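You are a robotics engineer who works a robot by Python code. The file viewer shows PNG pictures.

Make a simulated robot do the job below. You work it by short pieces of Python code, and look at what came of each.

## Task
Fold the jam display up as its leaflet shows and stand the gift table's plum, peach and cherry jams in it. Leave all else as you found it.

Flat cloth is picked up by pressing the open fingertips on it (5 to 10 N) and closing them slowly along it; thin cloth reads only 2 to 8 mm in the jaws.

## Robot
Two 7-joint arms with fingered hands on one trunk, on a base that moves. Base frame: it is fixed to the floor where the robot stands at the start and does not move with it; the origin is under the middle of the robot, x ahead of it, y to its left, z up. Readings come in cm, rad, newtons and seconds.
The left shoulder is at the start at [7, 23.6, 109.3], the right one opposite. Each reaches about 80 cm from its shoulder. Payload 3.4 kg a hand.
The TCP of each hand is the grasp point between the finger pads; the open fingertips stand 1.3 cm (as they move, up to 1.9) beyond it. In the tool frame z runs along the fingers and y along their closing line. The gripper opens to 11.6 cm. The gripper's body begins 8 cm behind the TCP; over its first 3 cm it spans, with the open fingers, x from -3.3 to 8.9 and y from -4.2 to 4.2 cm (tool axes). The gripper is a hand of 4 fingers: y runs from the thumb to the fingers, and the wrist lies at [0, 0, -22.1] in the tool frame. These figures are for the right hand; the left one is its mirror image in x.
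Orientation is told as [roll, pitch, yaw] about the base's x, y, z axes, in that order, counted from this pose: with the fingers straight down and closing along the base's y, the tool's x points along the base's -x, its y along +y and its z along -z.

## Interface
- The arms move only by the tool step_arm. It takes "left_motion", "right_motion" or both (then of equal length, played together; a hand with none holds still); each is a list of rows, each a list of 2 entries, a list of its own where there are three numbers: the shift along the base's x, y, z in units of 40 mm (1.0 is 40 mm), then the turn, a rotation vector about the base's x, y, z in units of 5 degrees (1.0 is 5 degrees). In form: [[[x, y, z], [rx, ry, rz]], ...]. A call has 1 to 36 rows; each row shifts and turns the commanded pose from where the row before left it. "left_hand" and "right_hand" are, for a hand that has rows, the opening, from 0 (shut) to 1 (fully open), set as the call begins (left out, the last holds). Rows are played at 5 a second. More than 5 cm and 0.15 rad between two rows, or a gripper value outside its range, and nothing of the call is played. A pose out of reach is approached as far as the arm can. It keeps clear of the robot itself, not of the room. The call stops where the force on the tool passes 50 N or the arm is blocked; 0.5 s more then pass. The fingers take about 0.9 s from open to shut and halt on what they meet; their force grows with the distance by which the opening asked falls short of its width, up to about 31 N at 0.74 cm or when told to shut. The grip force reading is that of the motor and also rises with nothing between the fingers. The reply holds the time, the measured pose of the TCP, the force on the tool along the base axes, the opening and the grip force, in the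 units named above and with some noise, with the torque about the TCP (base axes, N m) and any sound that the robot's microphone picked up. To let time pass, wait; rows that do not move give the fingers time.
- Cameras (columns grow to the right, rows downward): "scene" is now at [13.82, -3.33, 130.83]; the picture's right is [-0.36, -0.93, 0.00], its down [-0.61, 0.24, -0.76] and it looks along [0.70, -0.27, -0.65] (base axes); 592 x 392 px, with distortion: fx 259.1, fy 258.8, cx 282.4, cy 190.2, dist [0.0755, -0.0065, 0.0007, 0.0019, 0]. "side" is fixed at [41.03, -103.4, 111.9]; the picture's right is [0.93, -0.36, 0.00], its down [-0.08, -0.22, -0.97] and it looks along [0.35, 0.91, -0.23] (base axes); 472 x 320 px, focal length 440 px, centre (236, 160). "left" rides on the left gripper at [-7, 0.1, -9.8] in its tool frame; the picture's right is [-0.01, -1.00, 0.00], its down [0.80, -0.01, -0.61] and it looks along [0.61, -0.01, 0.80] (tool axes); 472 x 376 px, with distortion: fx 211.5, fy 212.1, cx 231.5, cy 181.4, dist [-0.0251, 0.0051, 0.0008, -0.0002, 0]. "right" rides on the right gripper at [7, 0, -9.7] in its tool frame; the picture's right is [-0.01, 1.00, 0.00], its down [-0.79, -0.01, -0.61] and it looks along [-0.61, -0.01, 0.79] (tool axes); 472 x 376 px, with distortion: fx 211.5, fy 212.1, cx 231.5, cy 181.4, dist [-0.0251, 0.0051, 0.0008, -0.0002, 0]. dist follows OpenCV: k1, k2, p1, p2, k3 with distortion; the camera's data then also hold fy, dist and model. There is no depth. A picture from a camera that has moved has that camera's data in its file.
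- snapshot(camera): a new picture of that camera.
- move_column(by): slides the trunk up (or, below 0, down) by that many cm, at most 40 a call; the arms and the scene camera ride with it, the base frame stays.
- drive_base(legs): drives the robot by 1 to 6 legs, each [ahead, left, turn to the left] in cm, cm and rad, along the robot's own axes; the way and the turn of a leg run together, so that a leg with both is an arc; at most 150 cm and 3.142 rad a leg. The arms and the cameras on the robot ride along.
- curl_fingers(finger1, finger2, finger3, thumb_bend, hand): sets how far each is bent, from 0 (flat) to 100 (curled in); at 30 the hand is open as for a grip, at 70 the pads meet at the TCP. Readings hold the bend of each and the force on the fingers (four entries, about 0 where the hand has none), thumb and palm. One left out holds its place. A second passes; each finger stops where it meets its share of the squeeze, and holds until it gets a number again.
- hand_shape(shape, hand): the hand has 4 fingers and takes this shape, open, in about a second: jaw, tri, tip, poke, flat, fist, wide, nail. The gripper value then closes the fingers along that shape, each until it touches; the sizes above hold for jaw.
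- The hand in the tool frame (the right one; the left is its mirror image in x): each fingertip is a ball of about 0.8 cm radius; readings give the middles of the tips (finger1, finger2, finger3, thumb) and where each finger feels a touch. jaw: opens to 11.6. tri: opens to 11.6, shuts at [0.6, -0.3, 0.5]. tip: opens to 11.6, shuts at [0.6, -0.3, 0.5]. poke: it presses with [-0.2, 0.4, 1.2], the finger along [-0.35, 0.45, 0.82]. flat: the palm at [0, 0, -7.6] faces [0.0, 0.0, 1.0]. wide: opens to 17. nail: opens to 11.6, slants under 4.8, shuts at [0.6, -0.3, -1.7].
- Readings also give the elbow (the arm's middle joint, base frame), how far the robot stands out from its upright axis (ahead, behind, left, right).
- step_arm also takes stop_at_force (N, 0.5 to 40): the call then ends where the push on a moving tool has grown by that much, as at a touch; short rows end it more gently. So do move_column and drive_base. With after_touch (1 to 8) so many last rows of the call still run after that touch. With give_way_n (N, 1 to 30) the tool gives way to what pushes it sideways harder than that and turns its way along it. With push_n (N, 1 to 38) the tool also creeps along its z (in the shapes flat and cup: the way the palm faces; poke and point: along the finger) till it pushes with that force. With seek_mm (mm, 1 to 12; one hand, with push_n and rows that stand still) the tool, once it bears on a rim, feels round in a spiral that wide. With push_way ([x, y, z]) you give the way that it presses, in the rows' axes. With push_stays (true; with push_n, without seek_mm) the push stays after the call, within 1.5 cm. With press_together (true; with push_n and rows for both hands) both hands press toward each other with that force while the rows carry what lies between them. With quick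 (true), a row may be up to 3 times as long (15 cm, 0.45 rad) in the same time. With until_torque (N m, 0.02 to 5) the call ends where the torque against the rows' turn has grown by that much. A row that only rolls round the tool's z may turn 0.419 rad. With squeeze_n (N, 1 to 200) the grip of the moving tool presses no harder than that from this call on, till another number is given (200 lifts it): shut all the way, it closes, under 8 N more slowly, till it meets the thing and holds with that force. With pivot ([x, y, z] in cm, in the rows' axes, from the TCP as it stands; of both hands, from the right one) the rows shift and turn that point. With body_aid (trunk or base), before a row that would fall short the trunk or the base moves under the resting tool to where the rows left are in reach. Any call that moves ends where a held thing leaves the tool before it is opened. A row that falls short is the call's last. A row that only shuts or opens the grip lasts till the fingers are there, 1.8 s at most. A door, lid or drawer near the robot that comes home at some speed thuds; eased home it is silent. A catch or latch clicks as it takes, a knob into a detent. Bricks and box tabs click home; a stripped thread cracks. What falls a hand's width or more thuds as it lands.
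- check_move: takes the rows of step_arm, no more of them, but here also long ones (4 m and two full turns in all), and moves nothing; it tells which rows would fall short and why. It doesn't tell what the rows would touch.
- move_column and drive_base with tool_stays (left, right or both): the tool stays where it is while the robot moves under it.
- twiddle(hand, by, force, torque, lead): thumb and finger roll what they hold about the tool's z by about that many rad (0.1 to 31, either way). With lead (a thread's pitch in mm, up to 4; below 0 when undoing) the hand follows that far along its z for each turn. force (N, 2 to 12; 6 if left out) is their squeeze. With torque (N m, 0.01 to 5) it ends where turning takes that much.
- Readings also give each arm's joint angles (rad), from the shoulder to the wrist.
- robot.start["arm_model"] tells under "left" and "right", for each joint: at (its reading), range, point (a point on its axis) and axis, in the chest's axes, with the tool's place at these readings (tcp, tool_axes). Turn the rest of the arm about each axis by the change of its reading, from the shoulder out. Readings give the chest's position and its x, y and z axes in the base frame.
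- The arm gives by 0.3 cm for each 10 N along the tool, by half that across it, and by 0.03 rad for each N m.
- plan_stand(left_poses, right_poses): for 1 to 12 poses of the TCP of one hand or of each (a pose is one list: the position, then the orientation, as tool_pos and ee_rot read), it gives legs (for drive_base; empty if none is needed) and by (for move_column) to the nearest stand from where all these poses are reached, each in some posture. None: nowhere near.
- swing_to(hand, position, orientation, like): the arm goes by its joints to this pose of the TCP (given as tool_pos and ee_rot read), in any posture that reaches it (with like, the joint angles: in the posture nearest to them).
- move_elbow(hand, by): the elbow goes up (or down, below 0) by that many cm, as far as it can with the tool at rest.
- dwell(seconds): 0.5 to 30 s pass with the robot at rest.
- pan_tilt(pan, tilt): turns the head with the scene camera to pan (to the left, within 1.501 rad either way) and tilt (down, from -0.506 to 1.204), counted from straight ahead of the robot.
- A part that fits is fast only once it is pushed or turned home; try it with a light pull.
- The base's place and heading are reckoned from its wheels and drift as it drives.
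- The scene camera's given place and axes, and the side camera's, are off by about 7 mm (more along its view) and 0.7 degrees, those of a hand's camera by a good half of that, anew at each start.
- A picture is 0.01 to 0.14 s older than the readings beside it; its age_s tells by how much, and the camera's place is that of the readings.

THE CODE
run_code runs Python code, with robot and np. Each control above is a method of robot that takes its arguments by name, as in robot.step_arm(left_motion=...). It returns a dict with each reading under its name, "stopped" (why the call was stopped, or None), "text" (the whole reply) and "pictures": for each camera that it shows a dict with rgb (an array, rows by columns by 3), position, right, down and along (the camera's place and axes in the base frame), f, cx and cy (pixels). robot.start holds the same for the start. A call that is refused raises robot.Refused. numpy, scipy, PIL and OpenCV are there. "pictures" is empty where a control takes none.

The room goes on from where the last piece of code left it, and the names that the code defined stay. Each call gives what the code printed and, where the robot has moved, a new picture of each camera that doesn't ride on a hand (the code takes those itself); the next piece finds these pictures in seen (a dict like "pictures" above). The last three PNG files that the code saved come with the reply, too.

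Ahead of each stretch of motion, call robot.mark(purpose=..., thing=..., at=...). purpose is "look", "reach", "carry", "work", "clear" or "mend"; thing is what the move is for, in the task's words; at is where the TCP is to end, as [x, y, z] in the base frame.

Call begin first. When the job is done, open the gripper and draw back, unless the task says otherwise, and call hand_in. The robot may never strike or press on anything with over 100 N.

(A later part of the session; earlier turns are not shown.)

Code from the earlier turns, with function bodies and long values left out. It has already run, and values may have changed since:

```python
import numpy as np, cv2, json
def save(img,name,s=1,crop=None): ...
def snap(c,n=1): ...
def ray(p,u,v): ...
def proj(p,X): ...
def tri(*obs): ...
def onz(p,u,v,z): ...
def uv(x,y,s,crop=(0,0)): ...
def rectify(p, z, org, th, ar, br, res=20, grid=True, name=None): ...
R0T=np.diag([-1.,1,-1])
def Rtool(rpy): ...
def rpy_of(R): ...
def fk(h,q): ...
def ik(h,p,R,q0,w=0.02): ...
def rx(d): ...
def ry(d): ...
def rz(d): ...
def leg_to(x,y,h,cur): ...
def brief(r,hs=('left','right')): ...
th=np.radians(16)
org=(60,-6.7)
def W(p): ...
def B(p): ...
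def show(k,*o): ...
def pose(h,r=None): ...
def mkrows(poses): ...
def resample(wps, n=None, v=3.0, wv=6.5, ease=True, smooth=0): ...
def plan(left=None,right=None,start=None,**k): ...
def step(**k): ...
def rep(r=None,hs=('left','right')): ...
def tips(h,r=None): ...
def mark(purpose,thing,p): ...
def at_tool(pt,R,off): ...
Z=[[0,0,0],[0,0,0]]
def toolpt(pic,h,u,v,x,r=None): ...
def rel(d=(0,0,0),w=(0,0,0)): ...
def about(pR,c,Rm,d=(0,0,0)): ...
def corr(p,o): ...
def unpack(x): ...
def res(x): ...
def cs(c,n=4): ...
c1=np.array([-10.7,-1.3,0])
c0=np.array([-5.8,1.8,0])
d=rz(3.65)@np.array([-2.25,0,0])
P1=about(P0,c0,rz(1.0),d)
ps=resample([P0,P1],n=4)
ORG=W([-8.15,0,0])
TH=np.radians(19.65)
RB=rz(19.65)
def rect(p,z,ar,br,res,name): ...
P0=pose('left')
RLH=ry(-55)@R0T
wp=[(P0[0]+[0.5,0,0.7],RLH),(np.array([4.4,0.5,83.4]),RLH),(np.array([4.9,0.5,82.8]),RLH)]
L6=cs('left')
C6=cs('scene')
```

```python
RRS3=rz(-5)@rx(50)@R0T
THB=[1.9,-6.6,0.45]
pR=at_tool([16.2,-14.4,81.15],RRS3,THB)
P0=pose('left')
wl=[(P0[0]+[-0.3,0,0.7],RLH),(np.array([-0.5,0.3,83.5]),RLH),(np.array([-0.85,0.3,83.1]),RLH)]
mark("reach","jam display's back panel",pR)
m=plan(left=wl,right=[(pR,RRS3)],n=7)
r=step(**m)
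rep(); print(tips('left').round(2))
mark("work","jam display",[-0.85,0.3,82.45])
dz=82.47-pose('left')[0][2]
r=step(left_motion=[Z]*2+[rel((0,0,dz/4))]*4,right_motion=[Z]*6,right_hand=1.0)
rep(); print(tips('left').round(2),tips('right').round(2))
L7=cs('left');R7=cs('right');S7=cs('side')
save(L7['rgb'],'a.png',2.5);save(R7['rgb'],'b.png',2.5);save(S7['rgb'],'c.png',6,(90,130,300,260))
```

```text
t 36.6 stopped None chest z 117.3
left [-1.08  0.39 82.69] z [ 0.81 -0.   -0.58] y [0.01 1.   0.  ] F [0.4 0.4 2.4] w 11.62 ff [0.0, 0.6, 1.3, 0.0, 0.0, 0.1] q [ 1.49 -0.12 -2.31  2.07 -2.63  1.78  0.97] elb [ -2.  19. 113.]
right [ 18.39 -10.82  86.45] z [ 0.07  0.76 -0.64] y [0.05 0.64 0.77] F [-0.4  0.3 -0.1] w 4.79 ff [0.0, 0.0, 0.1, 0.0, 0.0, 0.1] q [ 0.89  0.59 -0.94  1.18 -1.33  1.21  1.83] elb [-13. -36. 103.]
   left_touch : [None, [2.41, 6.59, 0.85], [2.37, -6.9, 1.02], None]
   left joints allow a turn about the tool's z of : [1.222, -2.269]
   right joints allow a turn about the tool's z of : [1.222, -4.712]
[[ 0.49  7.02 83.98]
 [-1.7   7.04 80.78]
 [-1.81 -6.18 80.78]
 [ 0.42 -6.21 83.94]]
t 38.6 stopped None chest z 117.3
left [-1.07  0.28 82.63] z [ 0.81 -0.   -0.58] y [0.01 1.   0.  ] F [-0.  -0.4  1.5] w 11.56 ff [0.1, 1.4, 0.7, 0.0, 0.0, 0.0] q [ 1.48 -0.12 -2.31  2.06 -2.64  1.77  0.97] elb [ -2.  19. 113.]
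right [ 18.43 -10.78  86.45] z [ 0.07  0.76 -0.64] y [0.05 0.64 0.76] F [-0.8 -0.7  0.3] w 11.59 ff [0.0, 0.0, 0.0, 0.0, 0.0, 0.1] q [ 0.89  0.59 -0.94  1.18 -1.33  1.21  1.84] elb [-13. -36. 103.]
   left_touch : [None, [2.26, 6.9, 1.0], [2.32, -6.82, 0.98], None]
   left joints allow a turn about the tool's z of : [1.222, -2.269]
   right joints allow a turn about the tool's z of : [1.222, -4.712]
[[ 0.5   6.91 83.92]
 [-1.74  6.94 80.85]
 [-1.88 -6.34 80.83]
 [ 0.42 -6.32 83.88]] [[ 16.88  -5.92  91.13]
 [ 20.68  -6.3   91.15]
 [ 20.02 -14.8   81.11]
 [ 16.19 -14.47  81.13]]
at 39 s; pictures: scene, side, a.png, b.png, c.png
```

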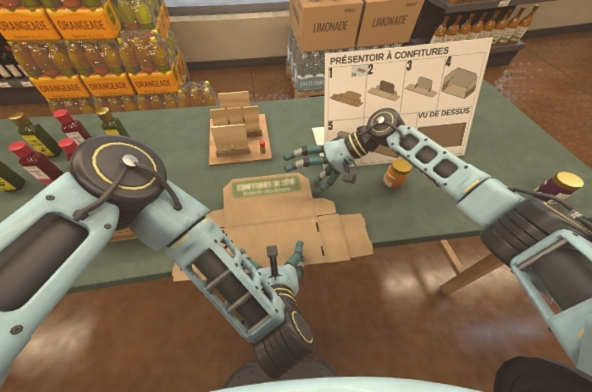

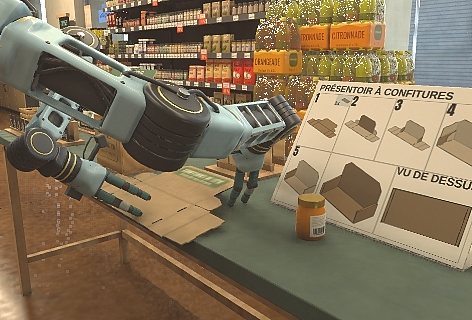

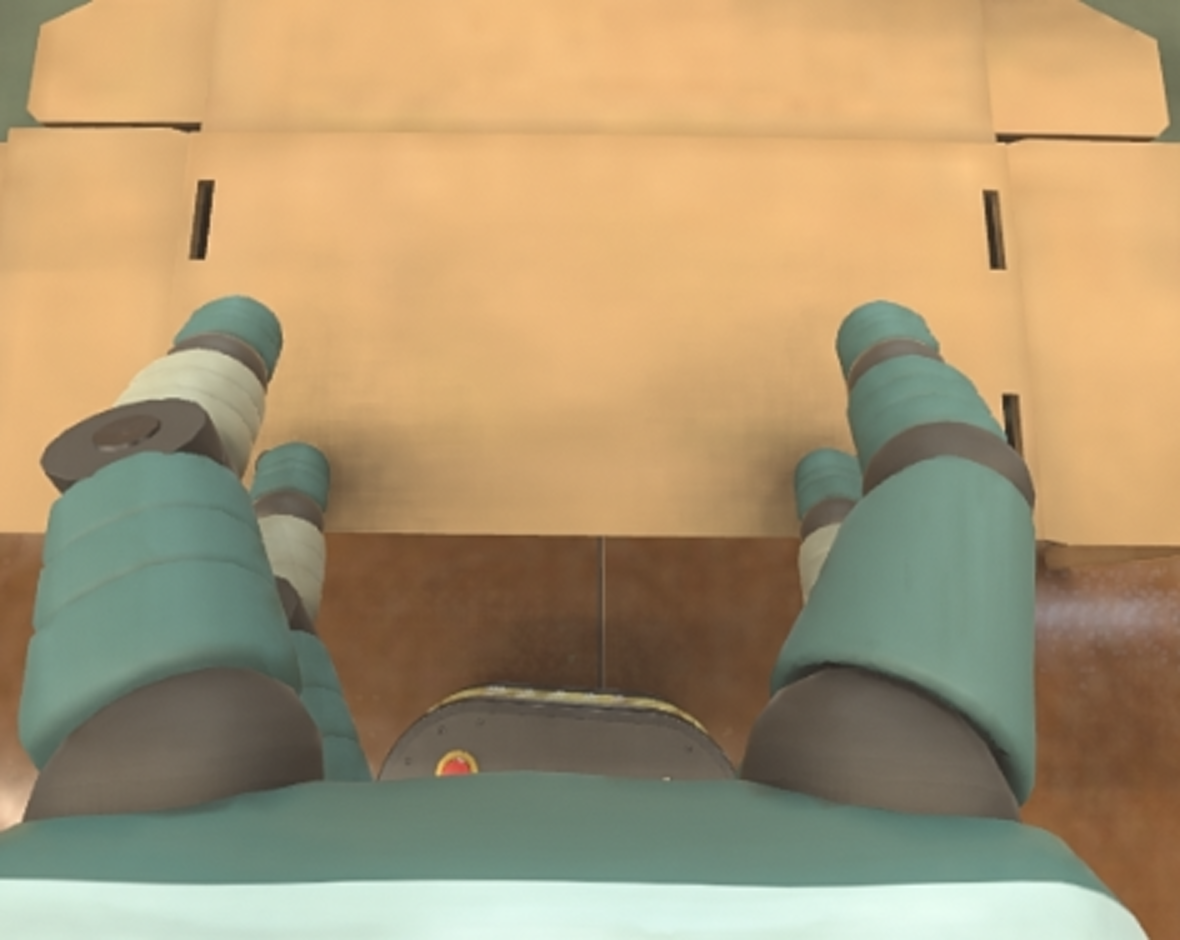

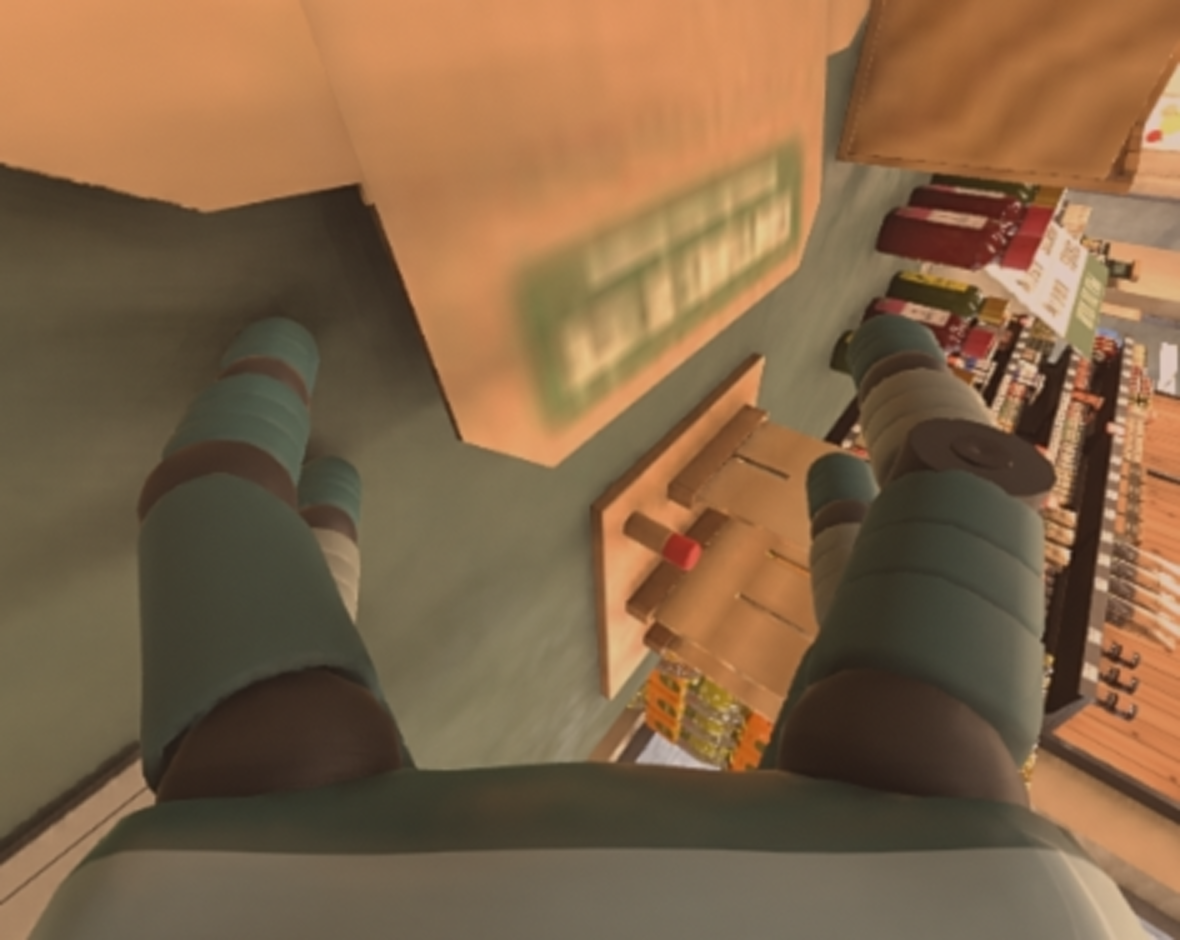

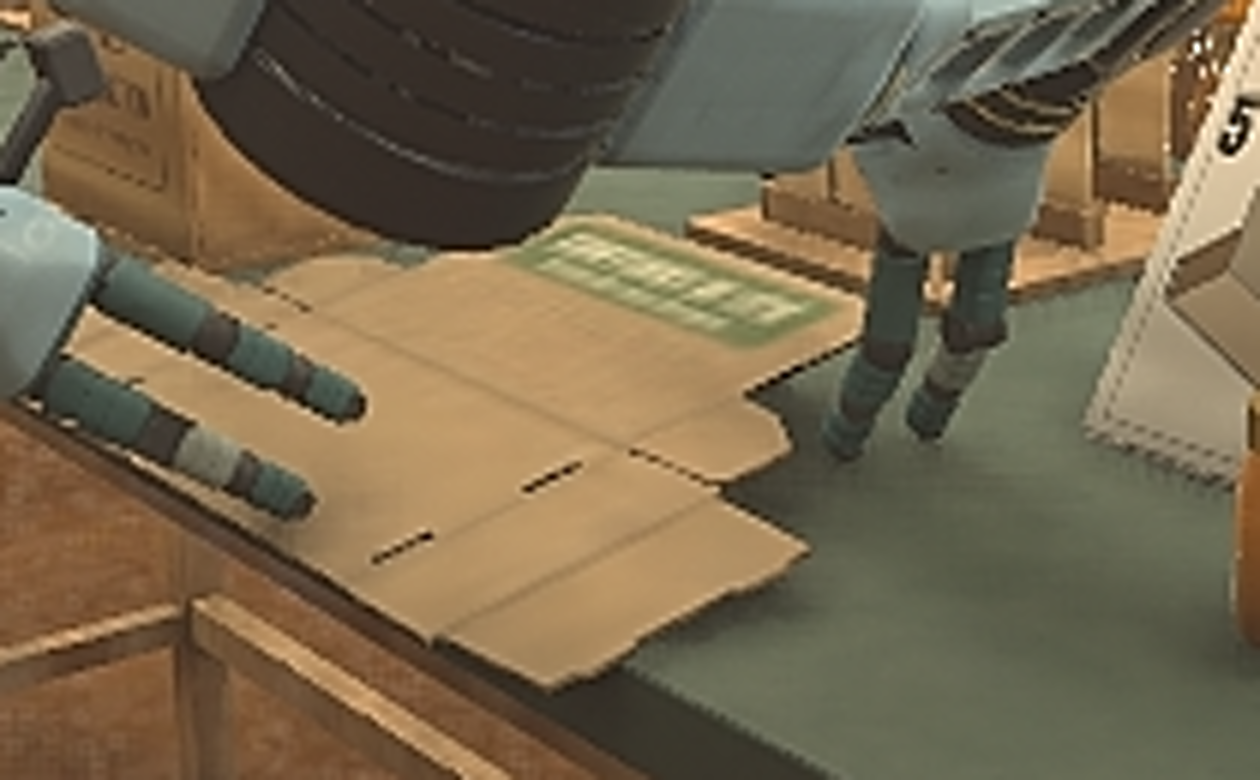

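```python
show('ear root',(R7,*uv(360,184,2.5)),(S7,*uv(750,397,6,(90,130))))
show('ear mid',(R7,*uv(207,211,2.5)),(S7,*uv(780,418,6,(90,130))))
show('ear tip',(L7,*uv(1157,40,2.5)),(S7,*uv(790,447,6,(90,130))))
def on_b(p,u,v,b):
    o,d=ray(p,u,v);o=B(o);d=RB.T@d;return (o+d*(b-o[1])/d[1]).round(2)
def on_a(p,u,v,a):
    o,d=ray(p,u,v);o=B(o);d=RB.T@d;return (o+d*(a-o[0])/d[0]).round(2)
def on_z(p,u,v,z): return B(onz(p,u,v,z)).round(2)
print(on_a(R7,*uv(360,184,2.5),13.8),on_a(R7,*uv(461,441,2.5),19.6))
```

```text
ear root [ 13.4 -12.5  82.6] [0.19, 0.19]
ear mid [ 13.  -15.   82.5] [0.0, 0.0]
ear tip [ 11.6 -17.3  82.4] [0.02, 0.02]
[ 13.8  -11.07  80.28] [ 19.6  -11.96  83.14]
at 39 s; pictures: none, as the robot has not moved
```

```python
RRS4=rz(-5)@rx(63)@R0T
pR=at_tool([16.1,-10.6,81.1],RRS4,THB)
mark("reach","jam display's back panel",pR)
mr=plan(right=[(at_tool([16.1,-13.3,81.2],rz(-5)@rx(57)@R0T,THB),rz(-5)@rx(57)@R0T),(pR,RRS4)],n=7)
r=step(right_motion=mr['right_motion'],left_motion=[rel((0,0,-0.04))]*3+[Z]*4)
rep(); print(tips('right').round(2))
R7=cs('right');S7=cs('side')
save(R7['rgb'],'b.png',2.5);save(S7['rgb'],'c.png',6,(90,130,300,260))
```

```text
t 40.5 stopped None chest z 117.3
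left [-1.16  0.38 82.45] z [ 0.81 -0.01 -0.58] y [ 0.01  1.   -0.  ] F [-0.5  0.2  2.5] w 11.57 ff [0.1, 0.6, 1.4, 0.0, 0.1, 0.0] q [ 1.48 -0.12 -2.31  2.06 -2.64  1.77  0.97] elb [ -2.  19. 113.]
right [18.21 -8.1  87.2 ] z [ 0.07  0.89 -0.46] y [0.04 0.45 0.89] F [ 0.3 -0.5 -0.6] w 11.59 ff [0.1, 0.0, 0.0, 0.0, 0.1, 0.1] q [ 0.8   0.52 -0.84  1.11 -1.17  1.19  1.68] elb [-13. -35. 102.]
   left_touch : [None, [2.32, 6.61, 0.98], [2.28, -7.07, 0.99], None]
   left joints allow a turn about the tool's z of : [1.222, -2.269]
   right joints allow a turn about the tool's z of : [1.396, -4.712]
[[ 16.58  -4.42  92.83]
 [ 20.38  -4.79  92.81]
 [ 19.88 -10.81  81.11]
 [ 16.04 -10.5   81.16]]
at 41 s; pictures: scene, side, b.png, c.png
```

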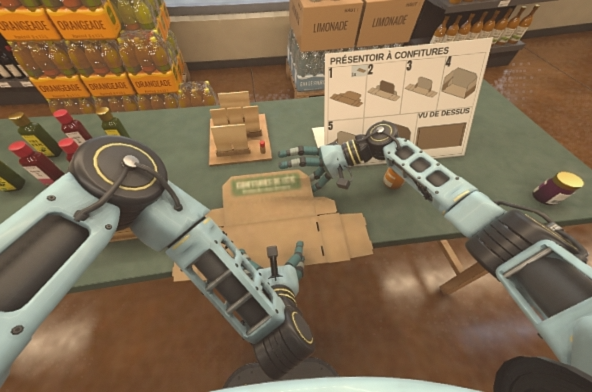

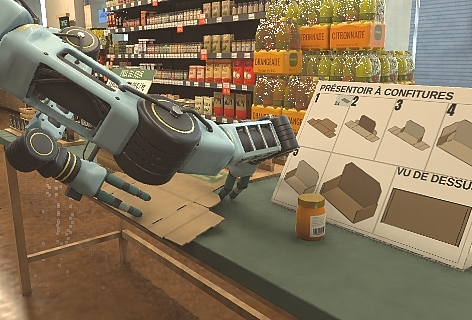

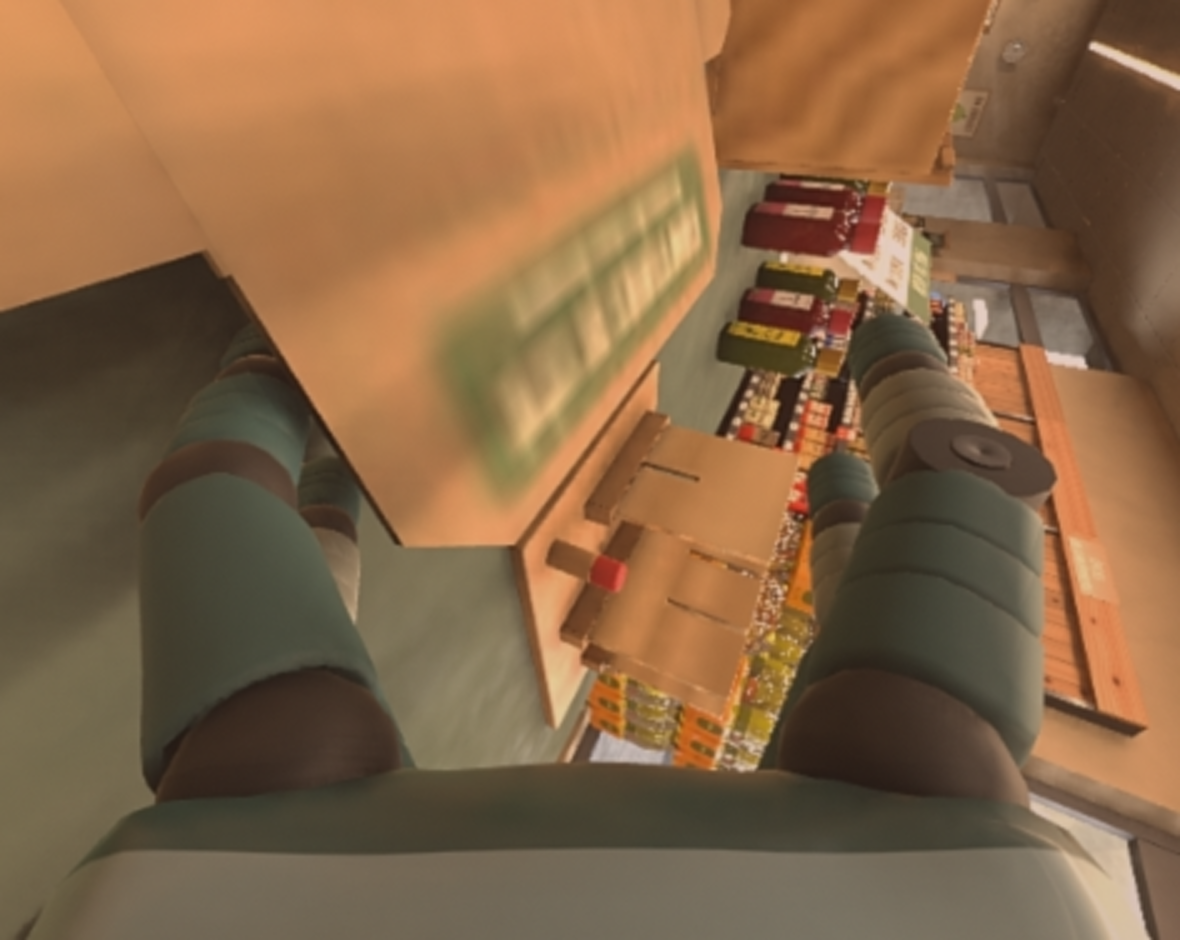

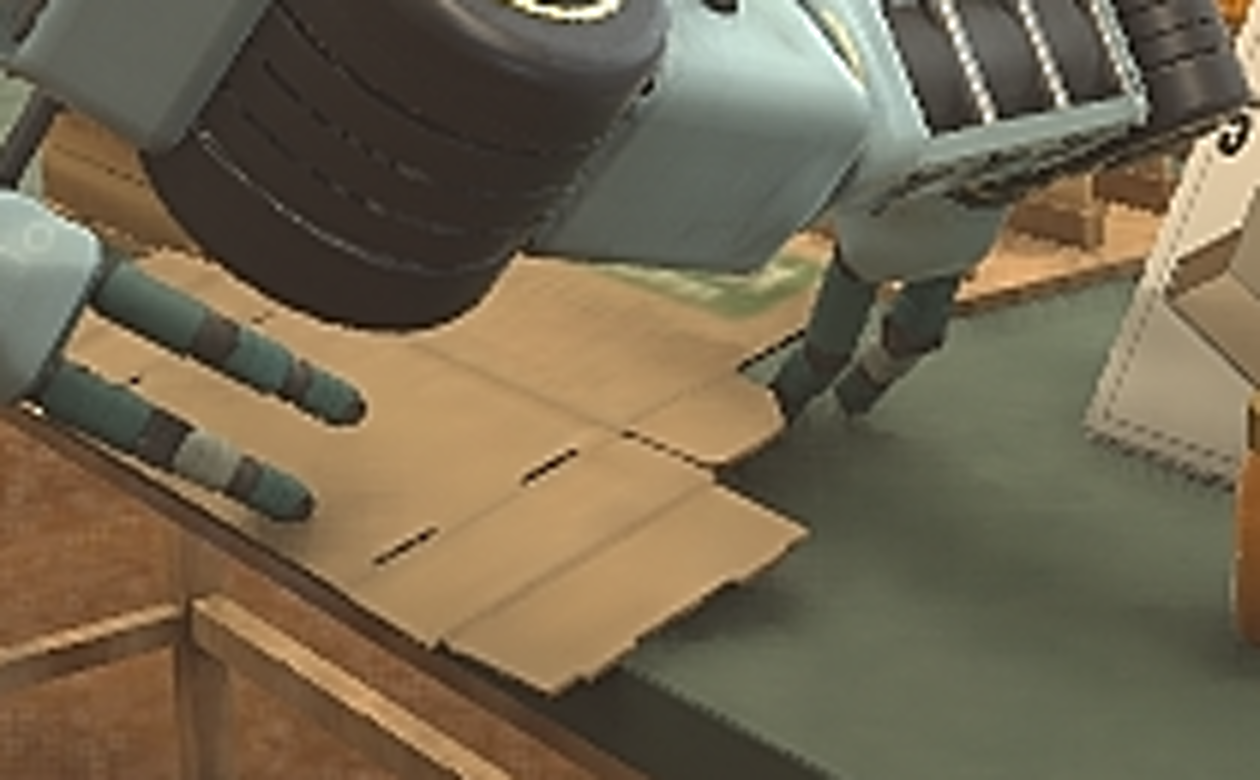

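```python
mark("work","jam display",[4.1,0.8,82.8])
r=step(left_motion=[rel((0.1,0,0.6)),rel((1.2,0.1,0.8)),rel((2.2,0.2,0.5)),rel((1.4,0.1,0.05)),rel((0.35,0,-0.3))])
print(pose('left')[0].round(2))
r=step(left_motion=[Z]*9,push_n=12,push_way=[0,0,-1],push_stays=True)
rep(); print(tips('left').round(2),tips('right').round(2))
L7=cs('left');R7=cs('right');S7=cs('side')
save(L7['rgb'],'a.png',2.5);save(R7['rgb'],'b.png',2.5);save(S7['rgb'],'c.png',6,(90,130,300,260))
```

```text
[ 4.1   0.74 84.15]
t 44.7 stopped None chest z 117.3
left [ 4.13  0.92 83.24] z [ 0.82 -0.   -0.58] y [0. 1. 0.] F [ 0.5  0.3 11.1] w 11.58 ff [0.0, 4.5, 6.4, 0.1, 0.0, 0.1] q [ 1.56 -0.03 -2.31  2.02 -2.65  1.63  0.9 ] elb [ -2.  21. 115.]
right [18.14 -8.23 87.14] z [ 0.07  0.89 -0.45] y [0.03 0.45 0.89] F [ 0.2 -2.2 -2.5] w 11.58 ff [0.1, 0.1, 0.0, 0.1, 3.0, 0.1] q [ 0.8   0.52 -0.84  1.1  -1.17  1.2   1.67] elb [-13. -35. 102.]
   left_mean force : [0.95, -0.03, 7.02]
   left_still pressing with : 12
   left_touch : [None, [2.3, 7.21, 0.98], [2.33, -7.23, 1.0], None]
   right_mean force : [0.53, -0.45, -1.58]
   right_touch : [None, None, None, [2.01, -5.36, -1.87]]
   left joints allow a turn about the tool's z of : [1.571, -2.269]
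[[ 5.69  7.56 84.53]
 [ 3.49  7.55 81.33]
 [ 3.43 -5.7  81.42]
 [ 5.65 -5.67 84.5 ]] [[ 16.48  -4.58  92.77]
 [ 20.28  -4.93  92.77]
 [ 19.84 -10.92  81.05]
 [ 16.05 -10.71  81.04]]
at 45 s; pictures: scene, side, a.png, b.png, c.png
```

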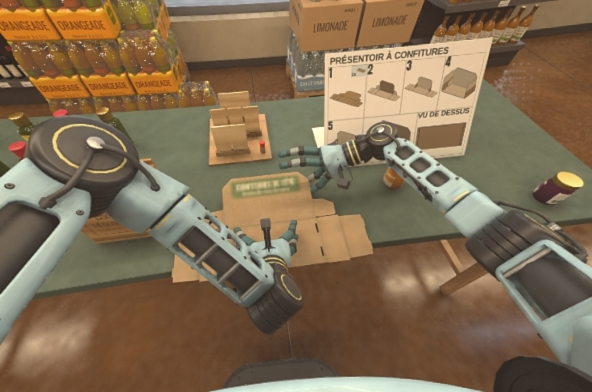

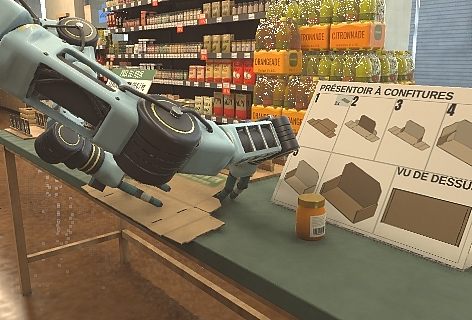

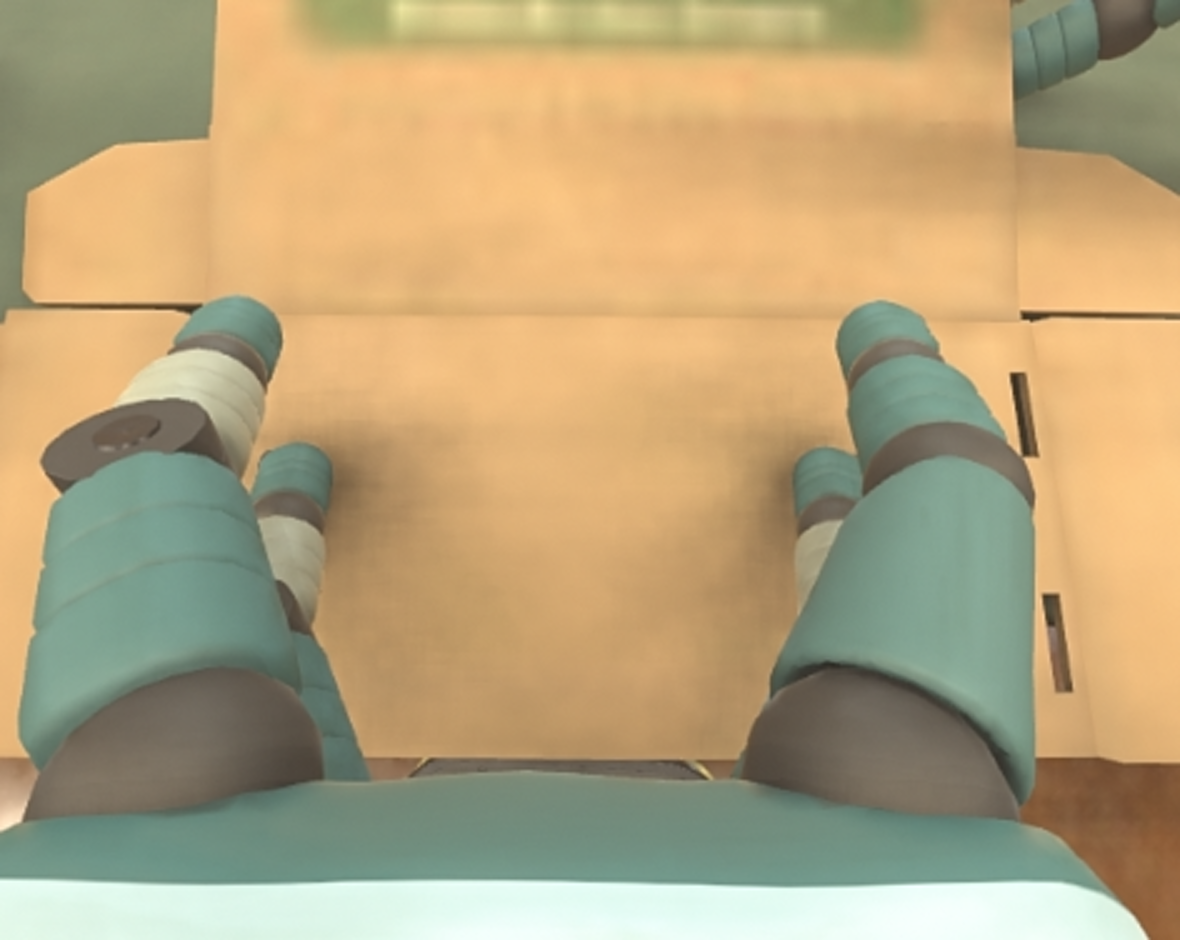

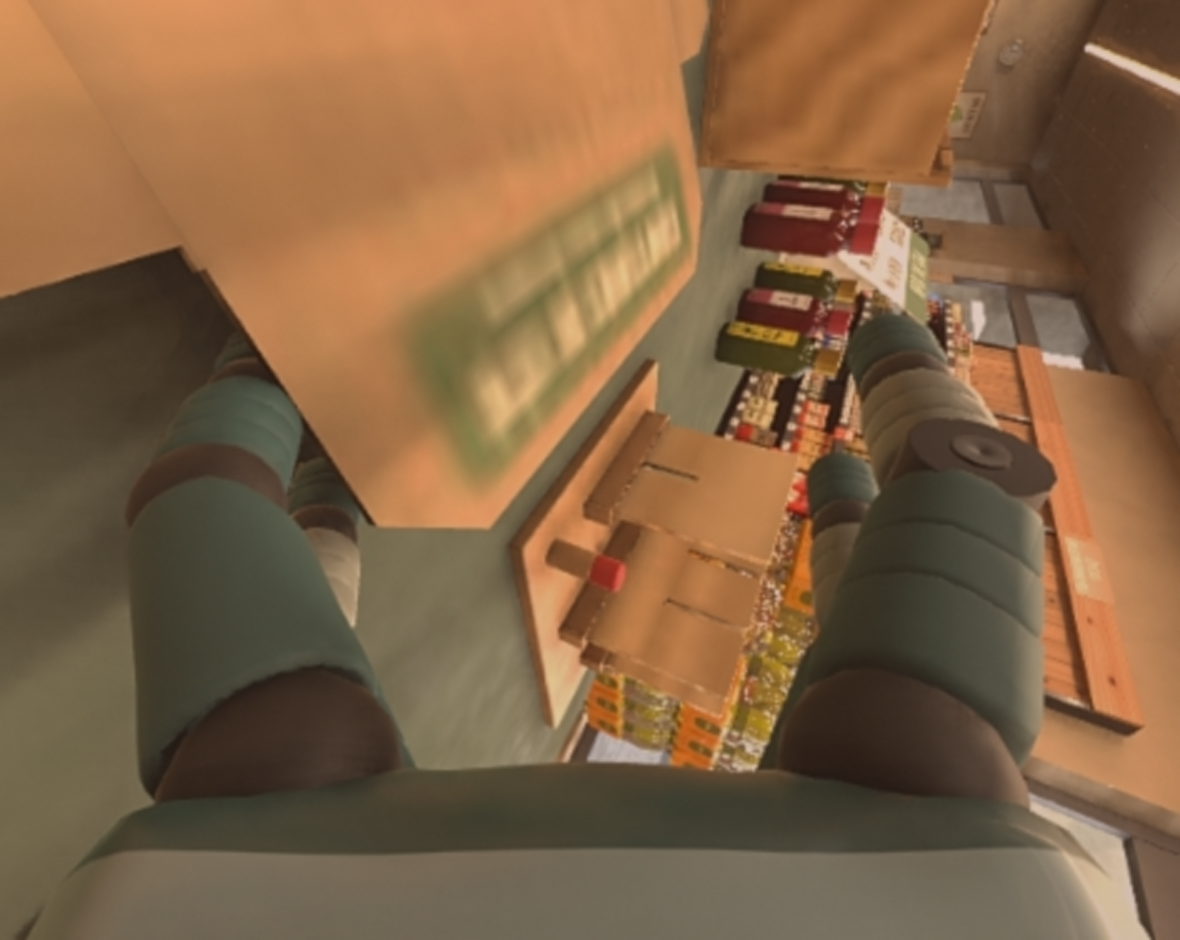

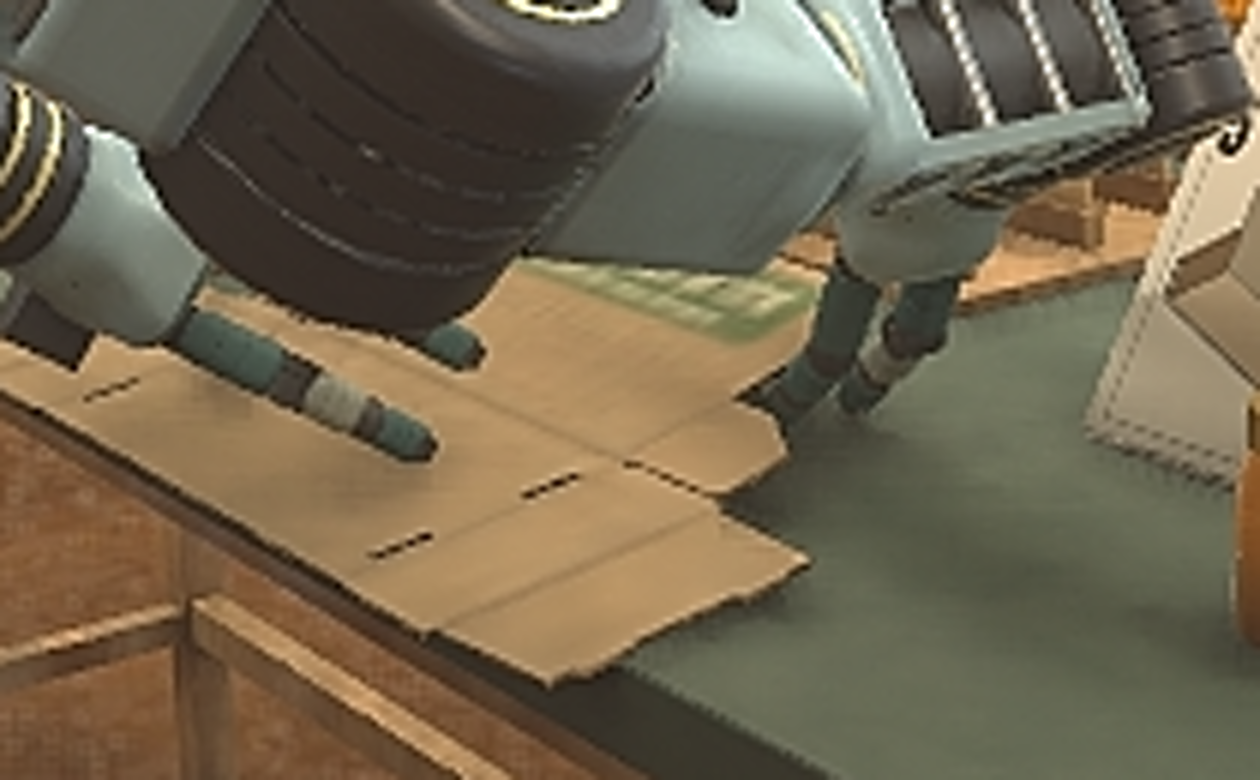

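```python
r=step(left_motion=[Z]*7,push_n=22,push_way=[0,0,-1],push_stays=True)
rep(); print(tips('left').round(2),tips('right').round(2))
L7=cs('left');R7=cs('right');S7=cs('side')
save(L7['rgb'],'a.png',2.5);save(R7['rgb'],'b.png',2.5);save(S7['rgb'],'c.png',6,(90,130,300,260))
```

```text
t 46.7 stopped None chest z 117.34
left [ 4.08  0.91 82.94] z [ 0.82 -0.   -0.58] y [0. 1. 0.] F [ 2.3 -1.1 19.3] w 11.55 ff [0.0, 9.8, 9.4, 0.1, 0.1, 0.0] q [ 1.55 -0.03 -2.32  2.01 -2.66  1.63  0.9 ] elb [ -2.  21. 115.]
right [18.09 -8.25 87.12] z [ 0.08  0.89 -0.45] y [0.04 0.45 0.89] F [ 0.  -2.3 -5.1] w 11.59 ff [0.0, 0.1, 0.1, 0.0, 5.5, 0.0] q [ 0.8   0.52 -0.84  1.1  -1.17  1.19  1.67] elb [-13. -34. 102.]
   left_mean force : [2.11, 1.65, 16.99]
   left_still pressing with : 22
   left_touch : [None, [2.31, 7.18, 0.96], [2.37, -7.22, 1.01], None]
   right_mean force : [0.33, -1.98, -3.8]
   right_touch : [None, None, None, [2.02, -5.41, -1.7]]
   left joints allow a turn about the tool's z of : [1.396, -2.269]
[[ 5.61  7.55 84.24]
 [ 3.43  7.54 81.04]
 [ 3.28 -5.73 81.19]
 [ 5.59 -5.68 84.2 ]] [[ 16.45  -4.59  92.76]
 [ 20.26  -4.96  92.75]
 [ 19.78 -10.94  81.02]
 [ 15.98 -10.71  81.02]]
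at 47 s; pictures: scene, side, a.png, b.png, c.png
```

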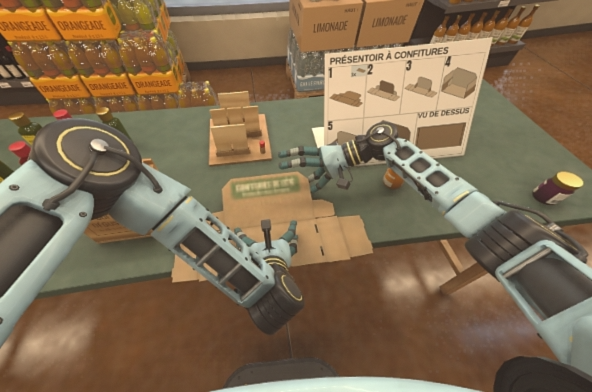

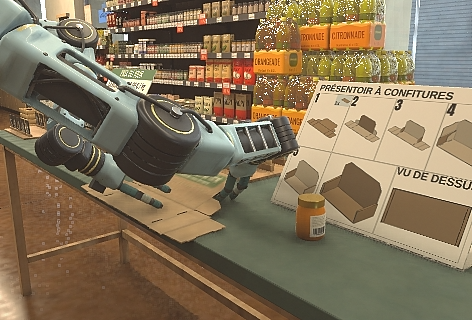

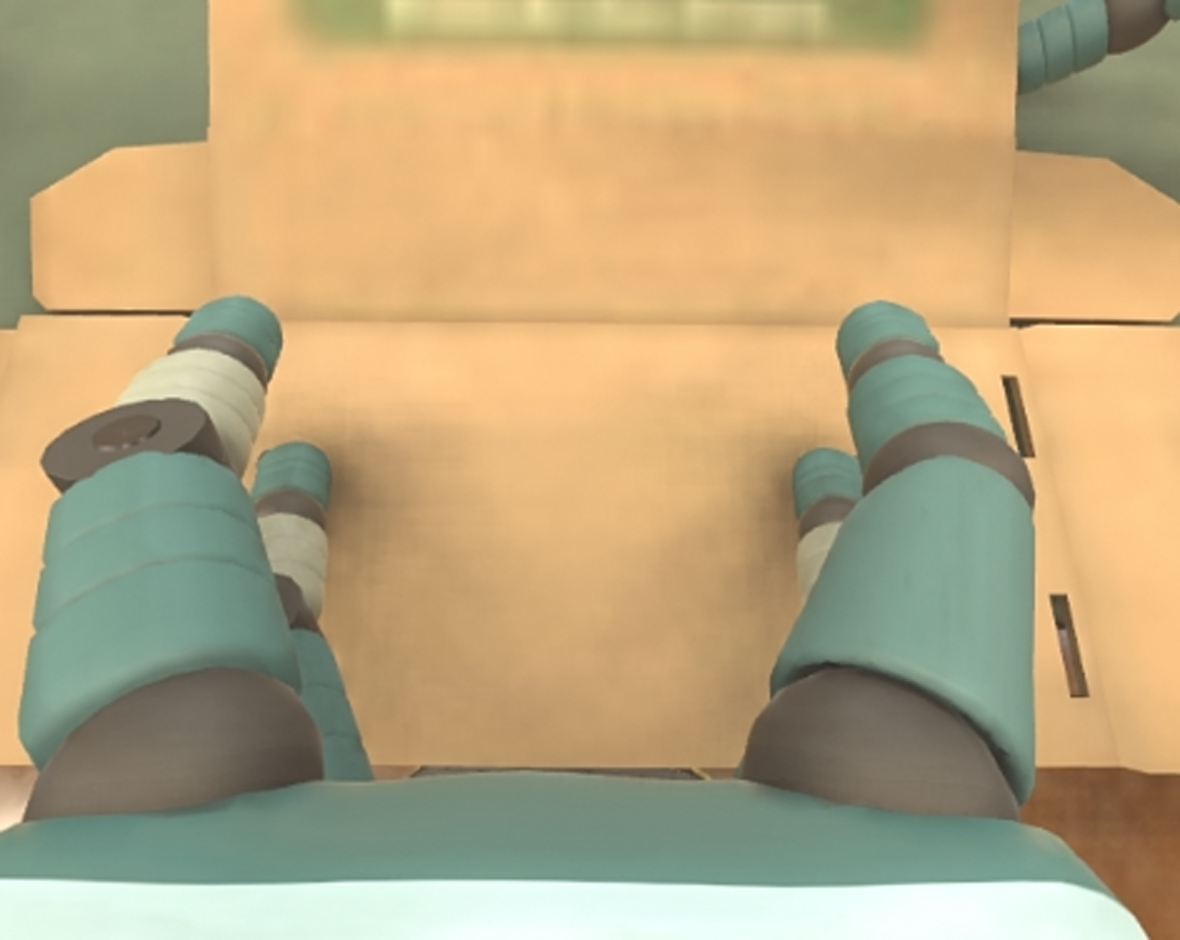

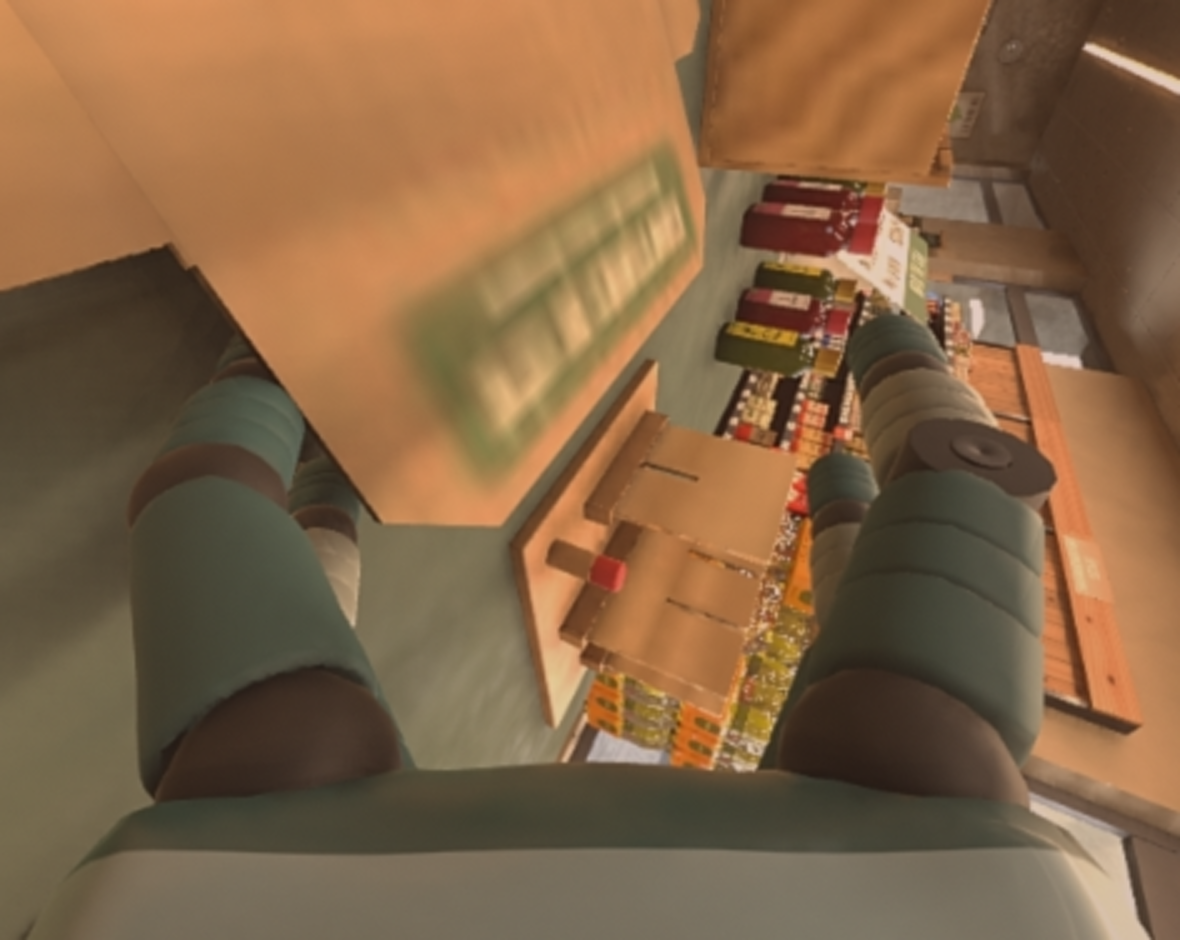

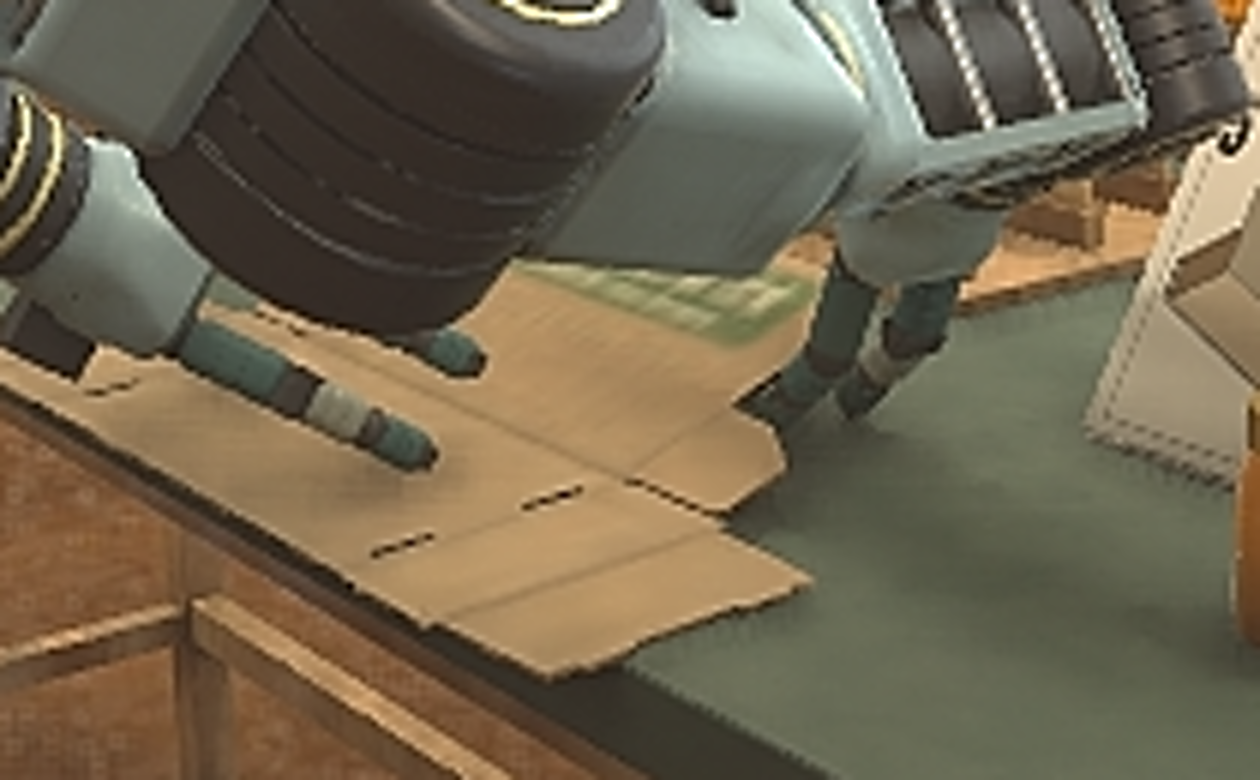

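```python
CB=np.array([8.8,0,80.2])
def Tarc(rho,t,b): return np.array([CB[0]+rho*np.cos(np.radians(t)),b,CB[2]+rho*np.sin(np.radians(t))])
pcmd=at_tool([16.1,-10.6,81.1],RRS4,THB)
ps=[(pcmd,RRS4)]+[(at_tool(Tarc(rho,t,-10.5),RRS4,THB),RRS4) for rho,t in [(7.6,9),(8.0,13),(8.4,18),(8.7,23),(9,28),(9,33),(9,38)]]
mark("work","jam display's back panel",ps[-1][0])
r=step(right_motion=mkrows(ps)+[Z]*3)
rep(); print(tips('left').round(2),tips('right').round(2))
L7=cs('left');R7=cs('right');S7=cs('side')
save(L7['rgb'],'a.png',2.5);save(R7['rgb'],'b.png',2.5);save(S7['rgb'],'c.png',6,(90,130,300,260))
```

```text
t 49.3 stopped None chest z 117.34
left [ 4.11  0.9  82.68] z [ 0.82  0.   -0.58] y [-0.  1.  0.] F [ 4.8  3.8 22.1] w 11.59 ff [0.0, 10.4, 12.3, 0.1, 0.0, 0.0] q [ 1.55 -0.03 -2.32  2.01 -2.66  1.63  0.9 ] elb [ -1.  21. 115.]
right [17.81 -8.22 91.83] z [ 0.07  0.89 -0.45] y [0.03 0.45 0.89] F [ 1.  -2.7 -3.5] w 11.59 ff [0.0, 0.0, 0.0, 0.0, 3.7, 0.1] q [ 0.84  0.59 -0.84  1.24 -1.16  1.2   1.8 ] elb [-13. -36. 103.]
   left_mean force : [2.77, 3.41, 22.31]
   left_still pressing with : 22
   left_touch : [None, [2.38, 7.2, 0.96], [2.33, -7.12, 0.94], None]
   right_mean force : [1.78, -2.11, -3.2]
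   right_touch : [None, None, None, [2.35, -5.41, -1.72]]
   right joints allow a turn about the tool's z of : [1.222, -4.712]
[[ 5.62  7.54 83.98]
 [ 3.44  7.53 80.77]
 [ 3.42 -5.69 80.84]
 [ 5.64 -5.69 83.94]] [[ 16.15  -4.55  97.46]
 [ 19.95  -4.91  97.45]
 [ 19.51 -10.93  85.74]
 [ 15.71 -10.57  85.8 ]]
at 49 s; pictures: scene, side, a.png, b.png, c.png
```

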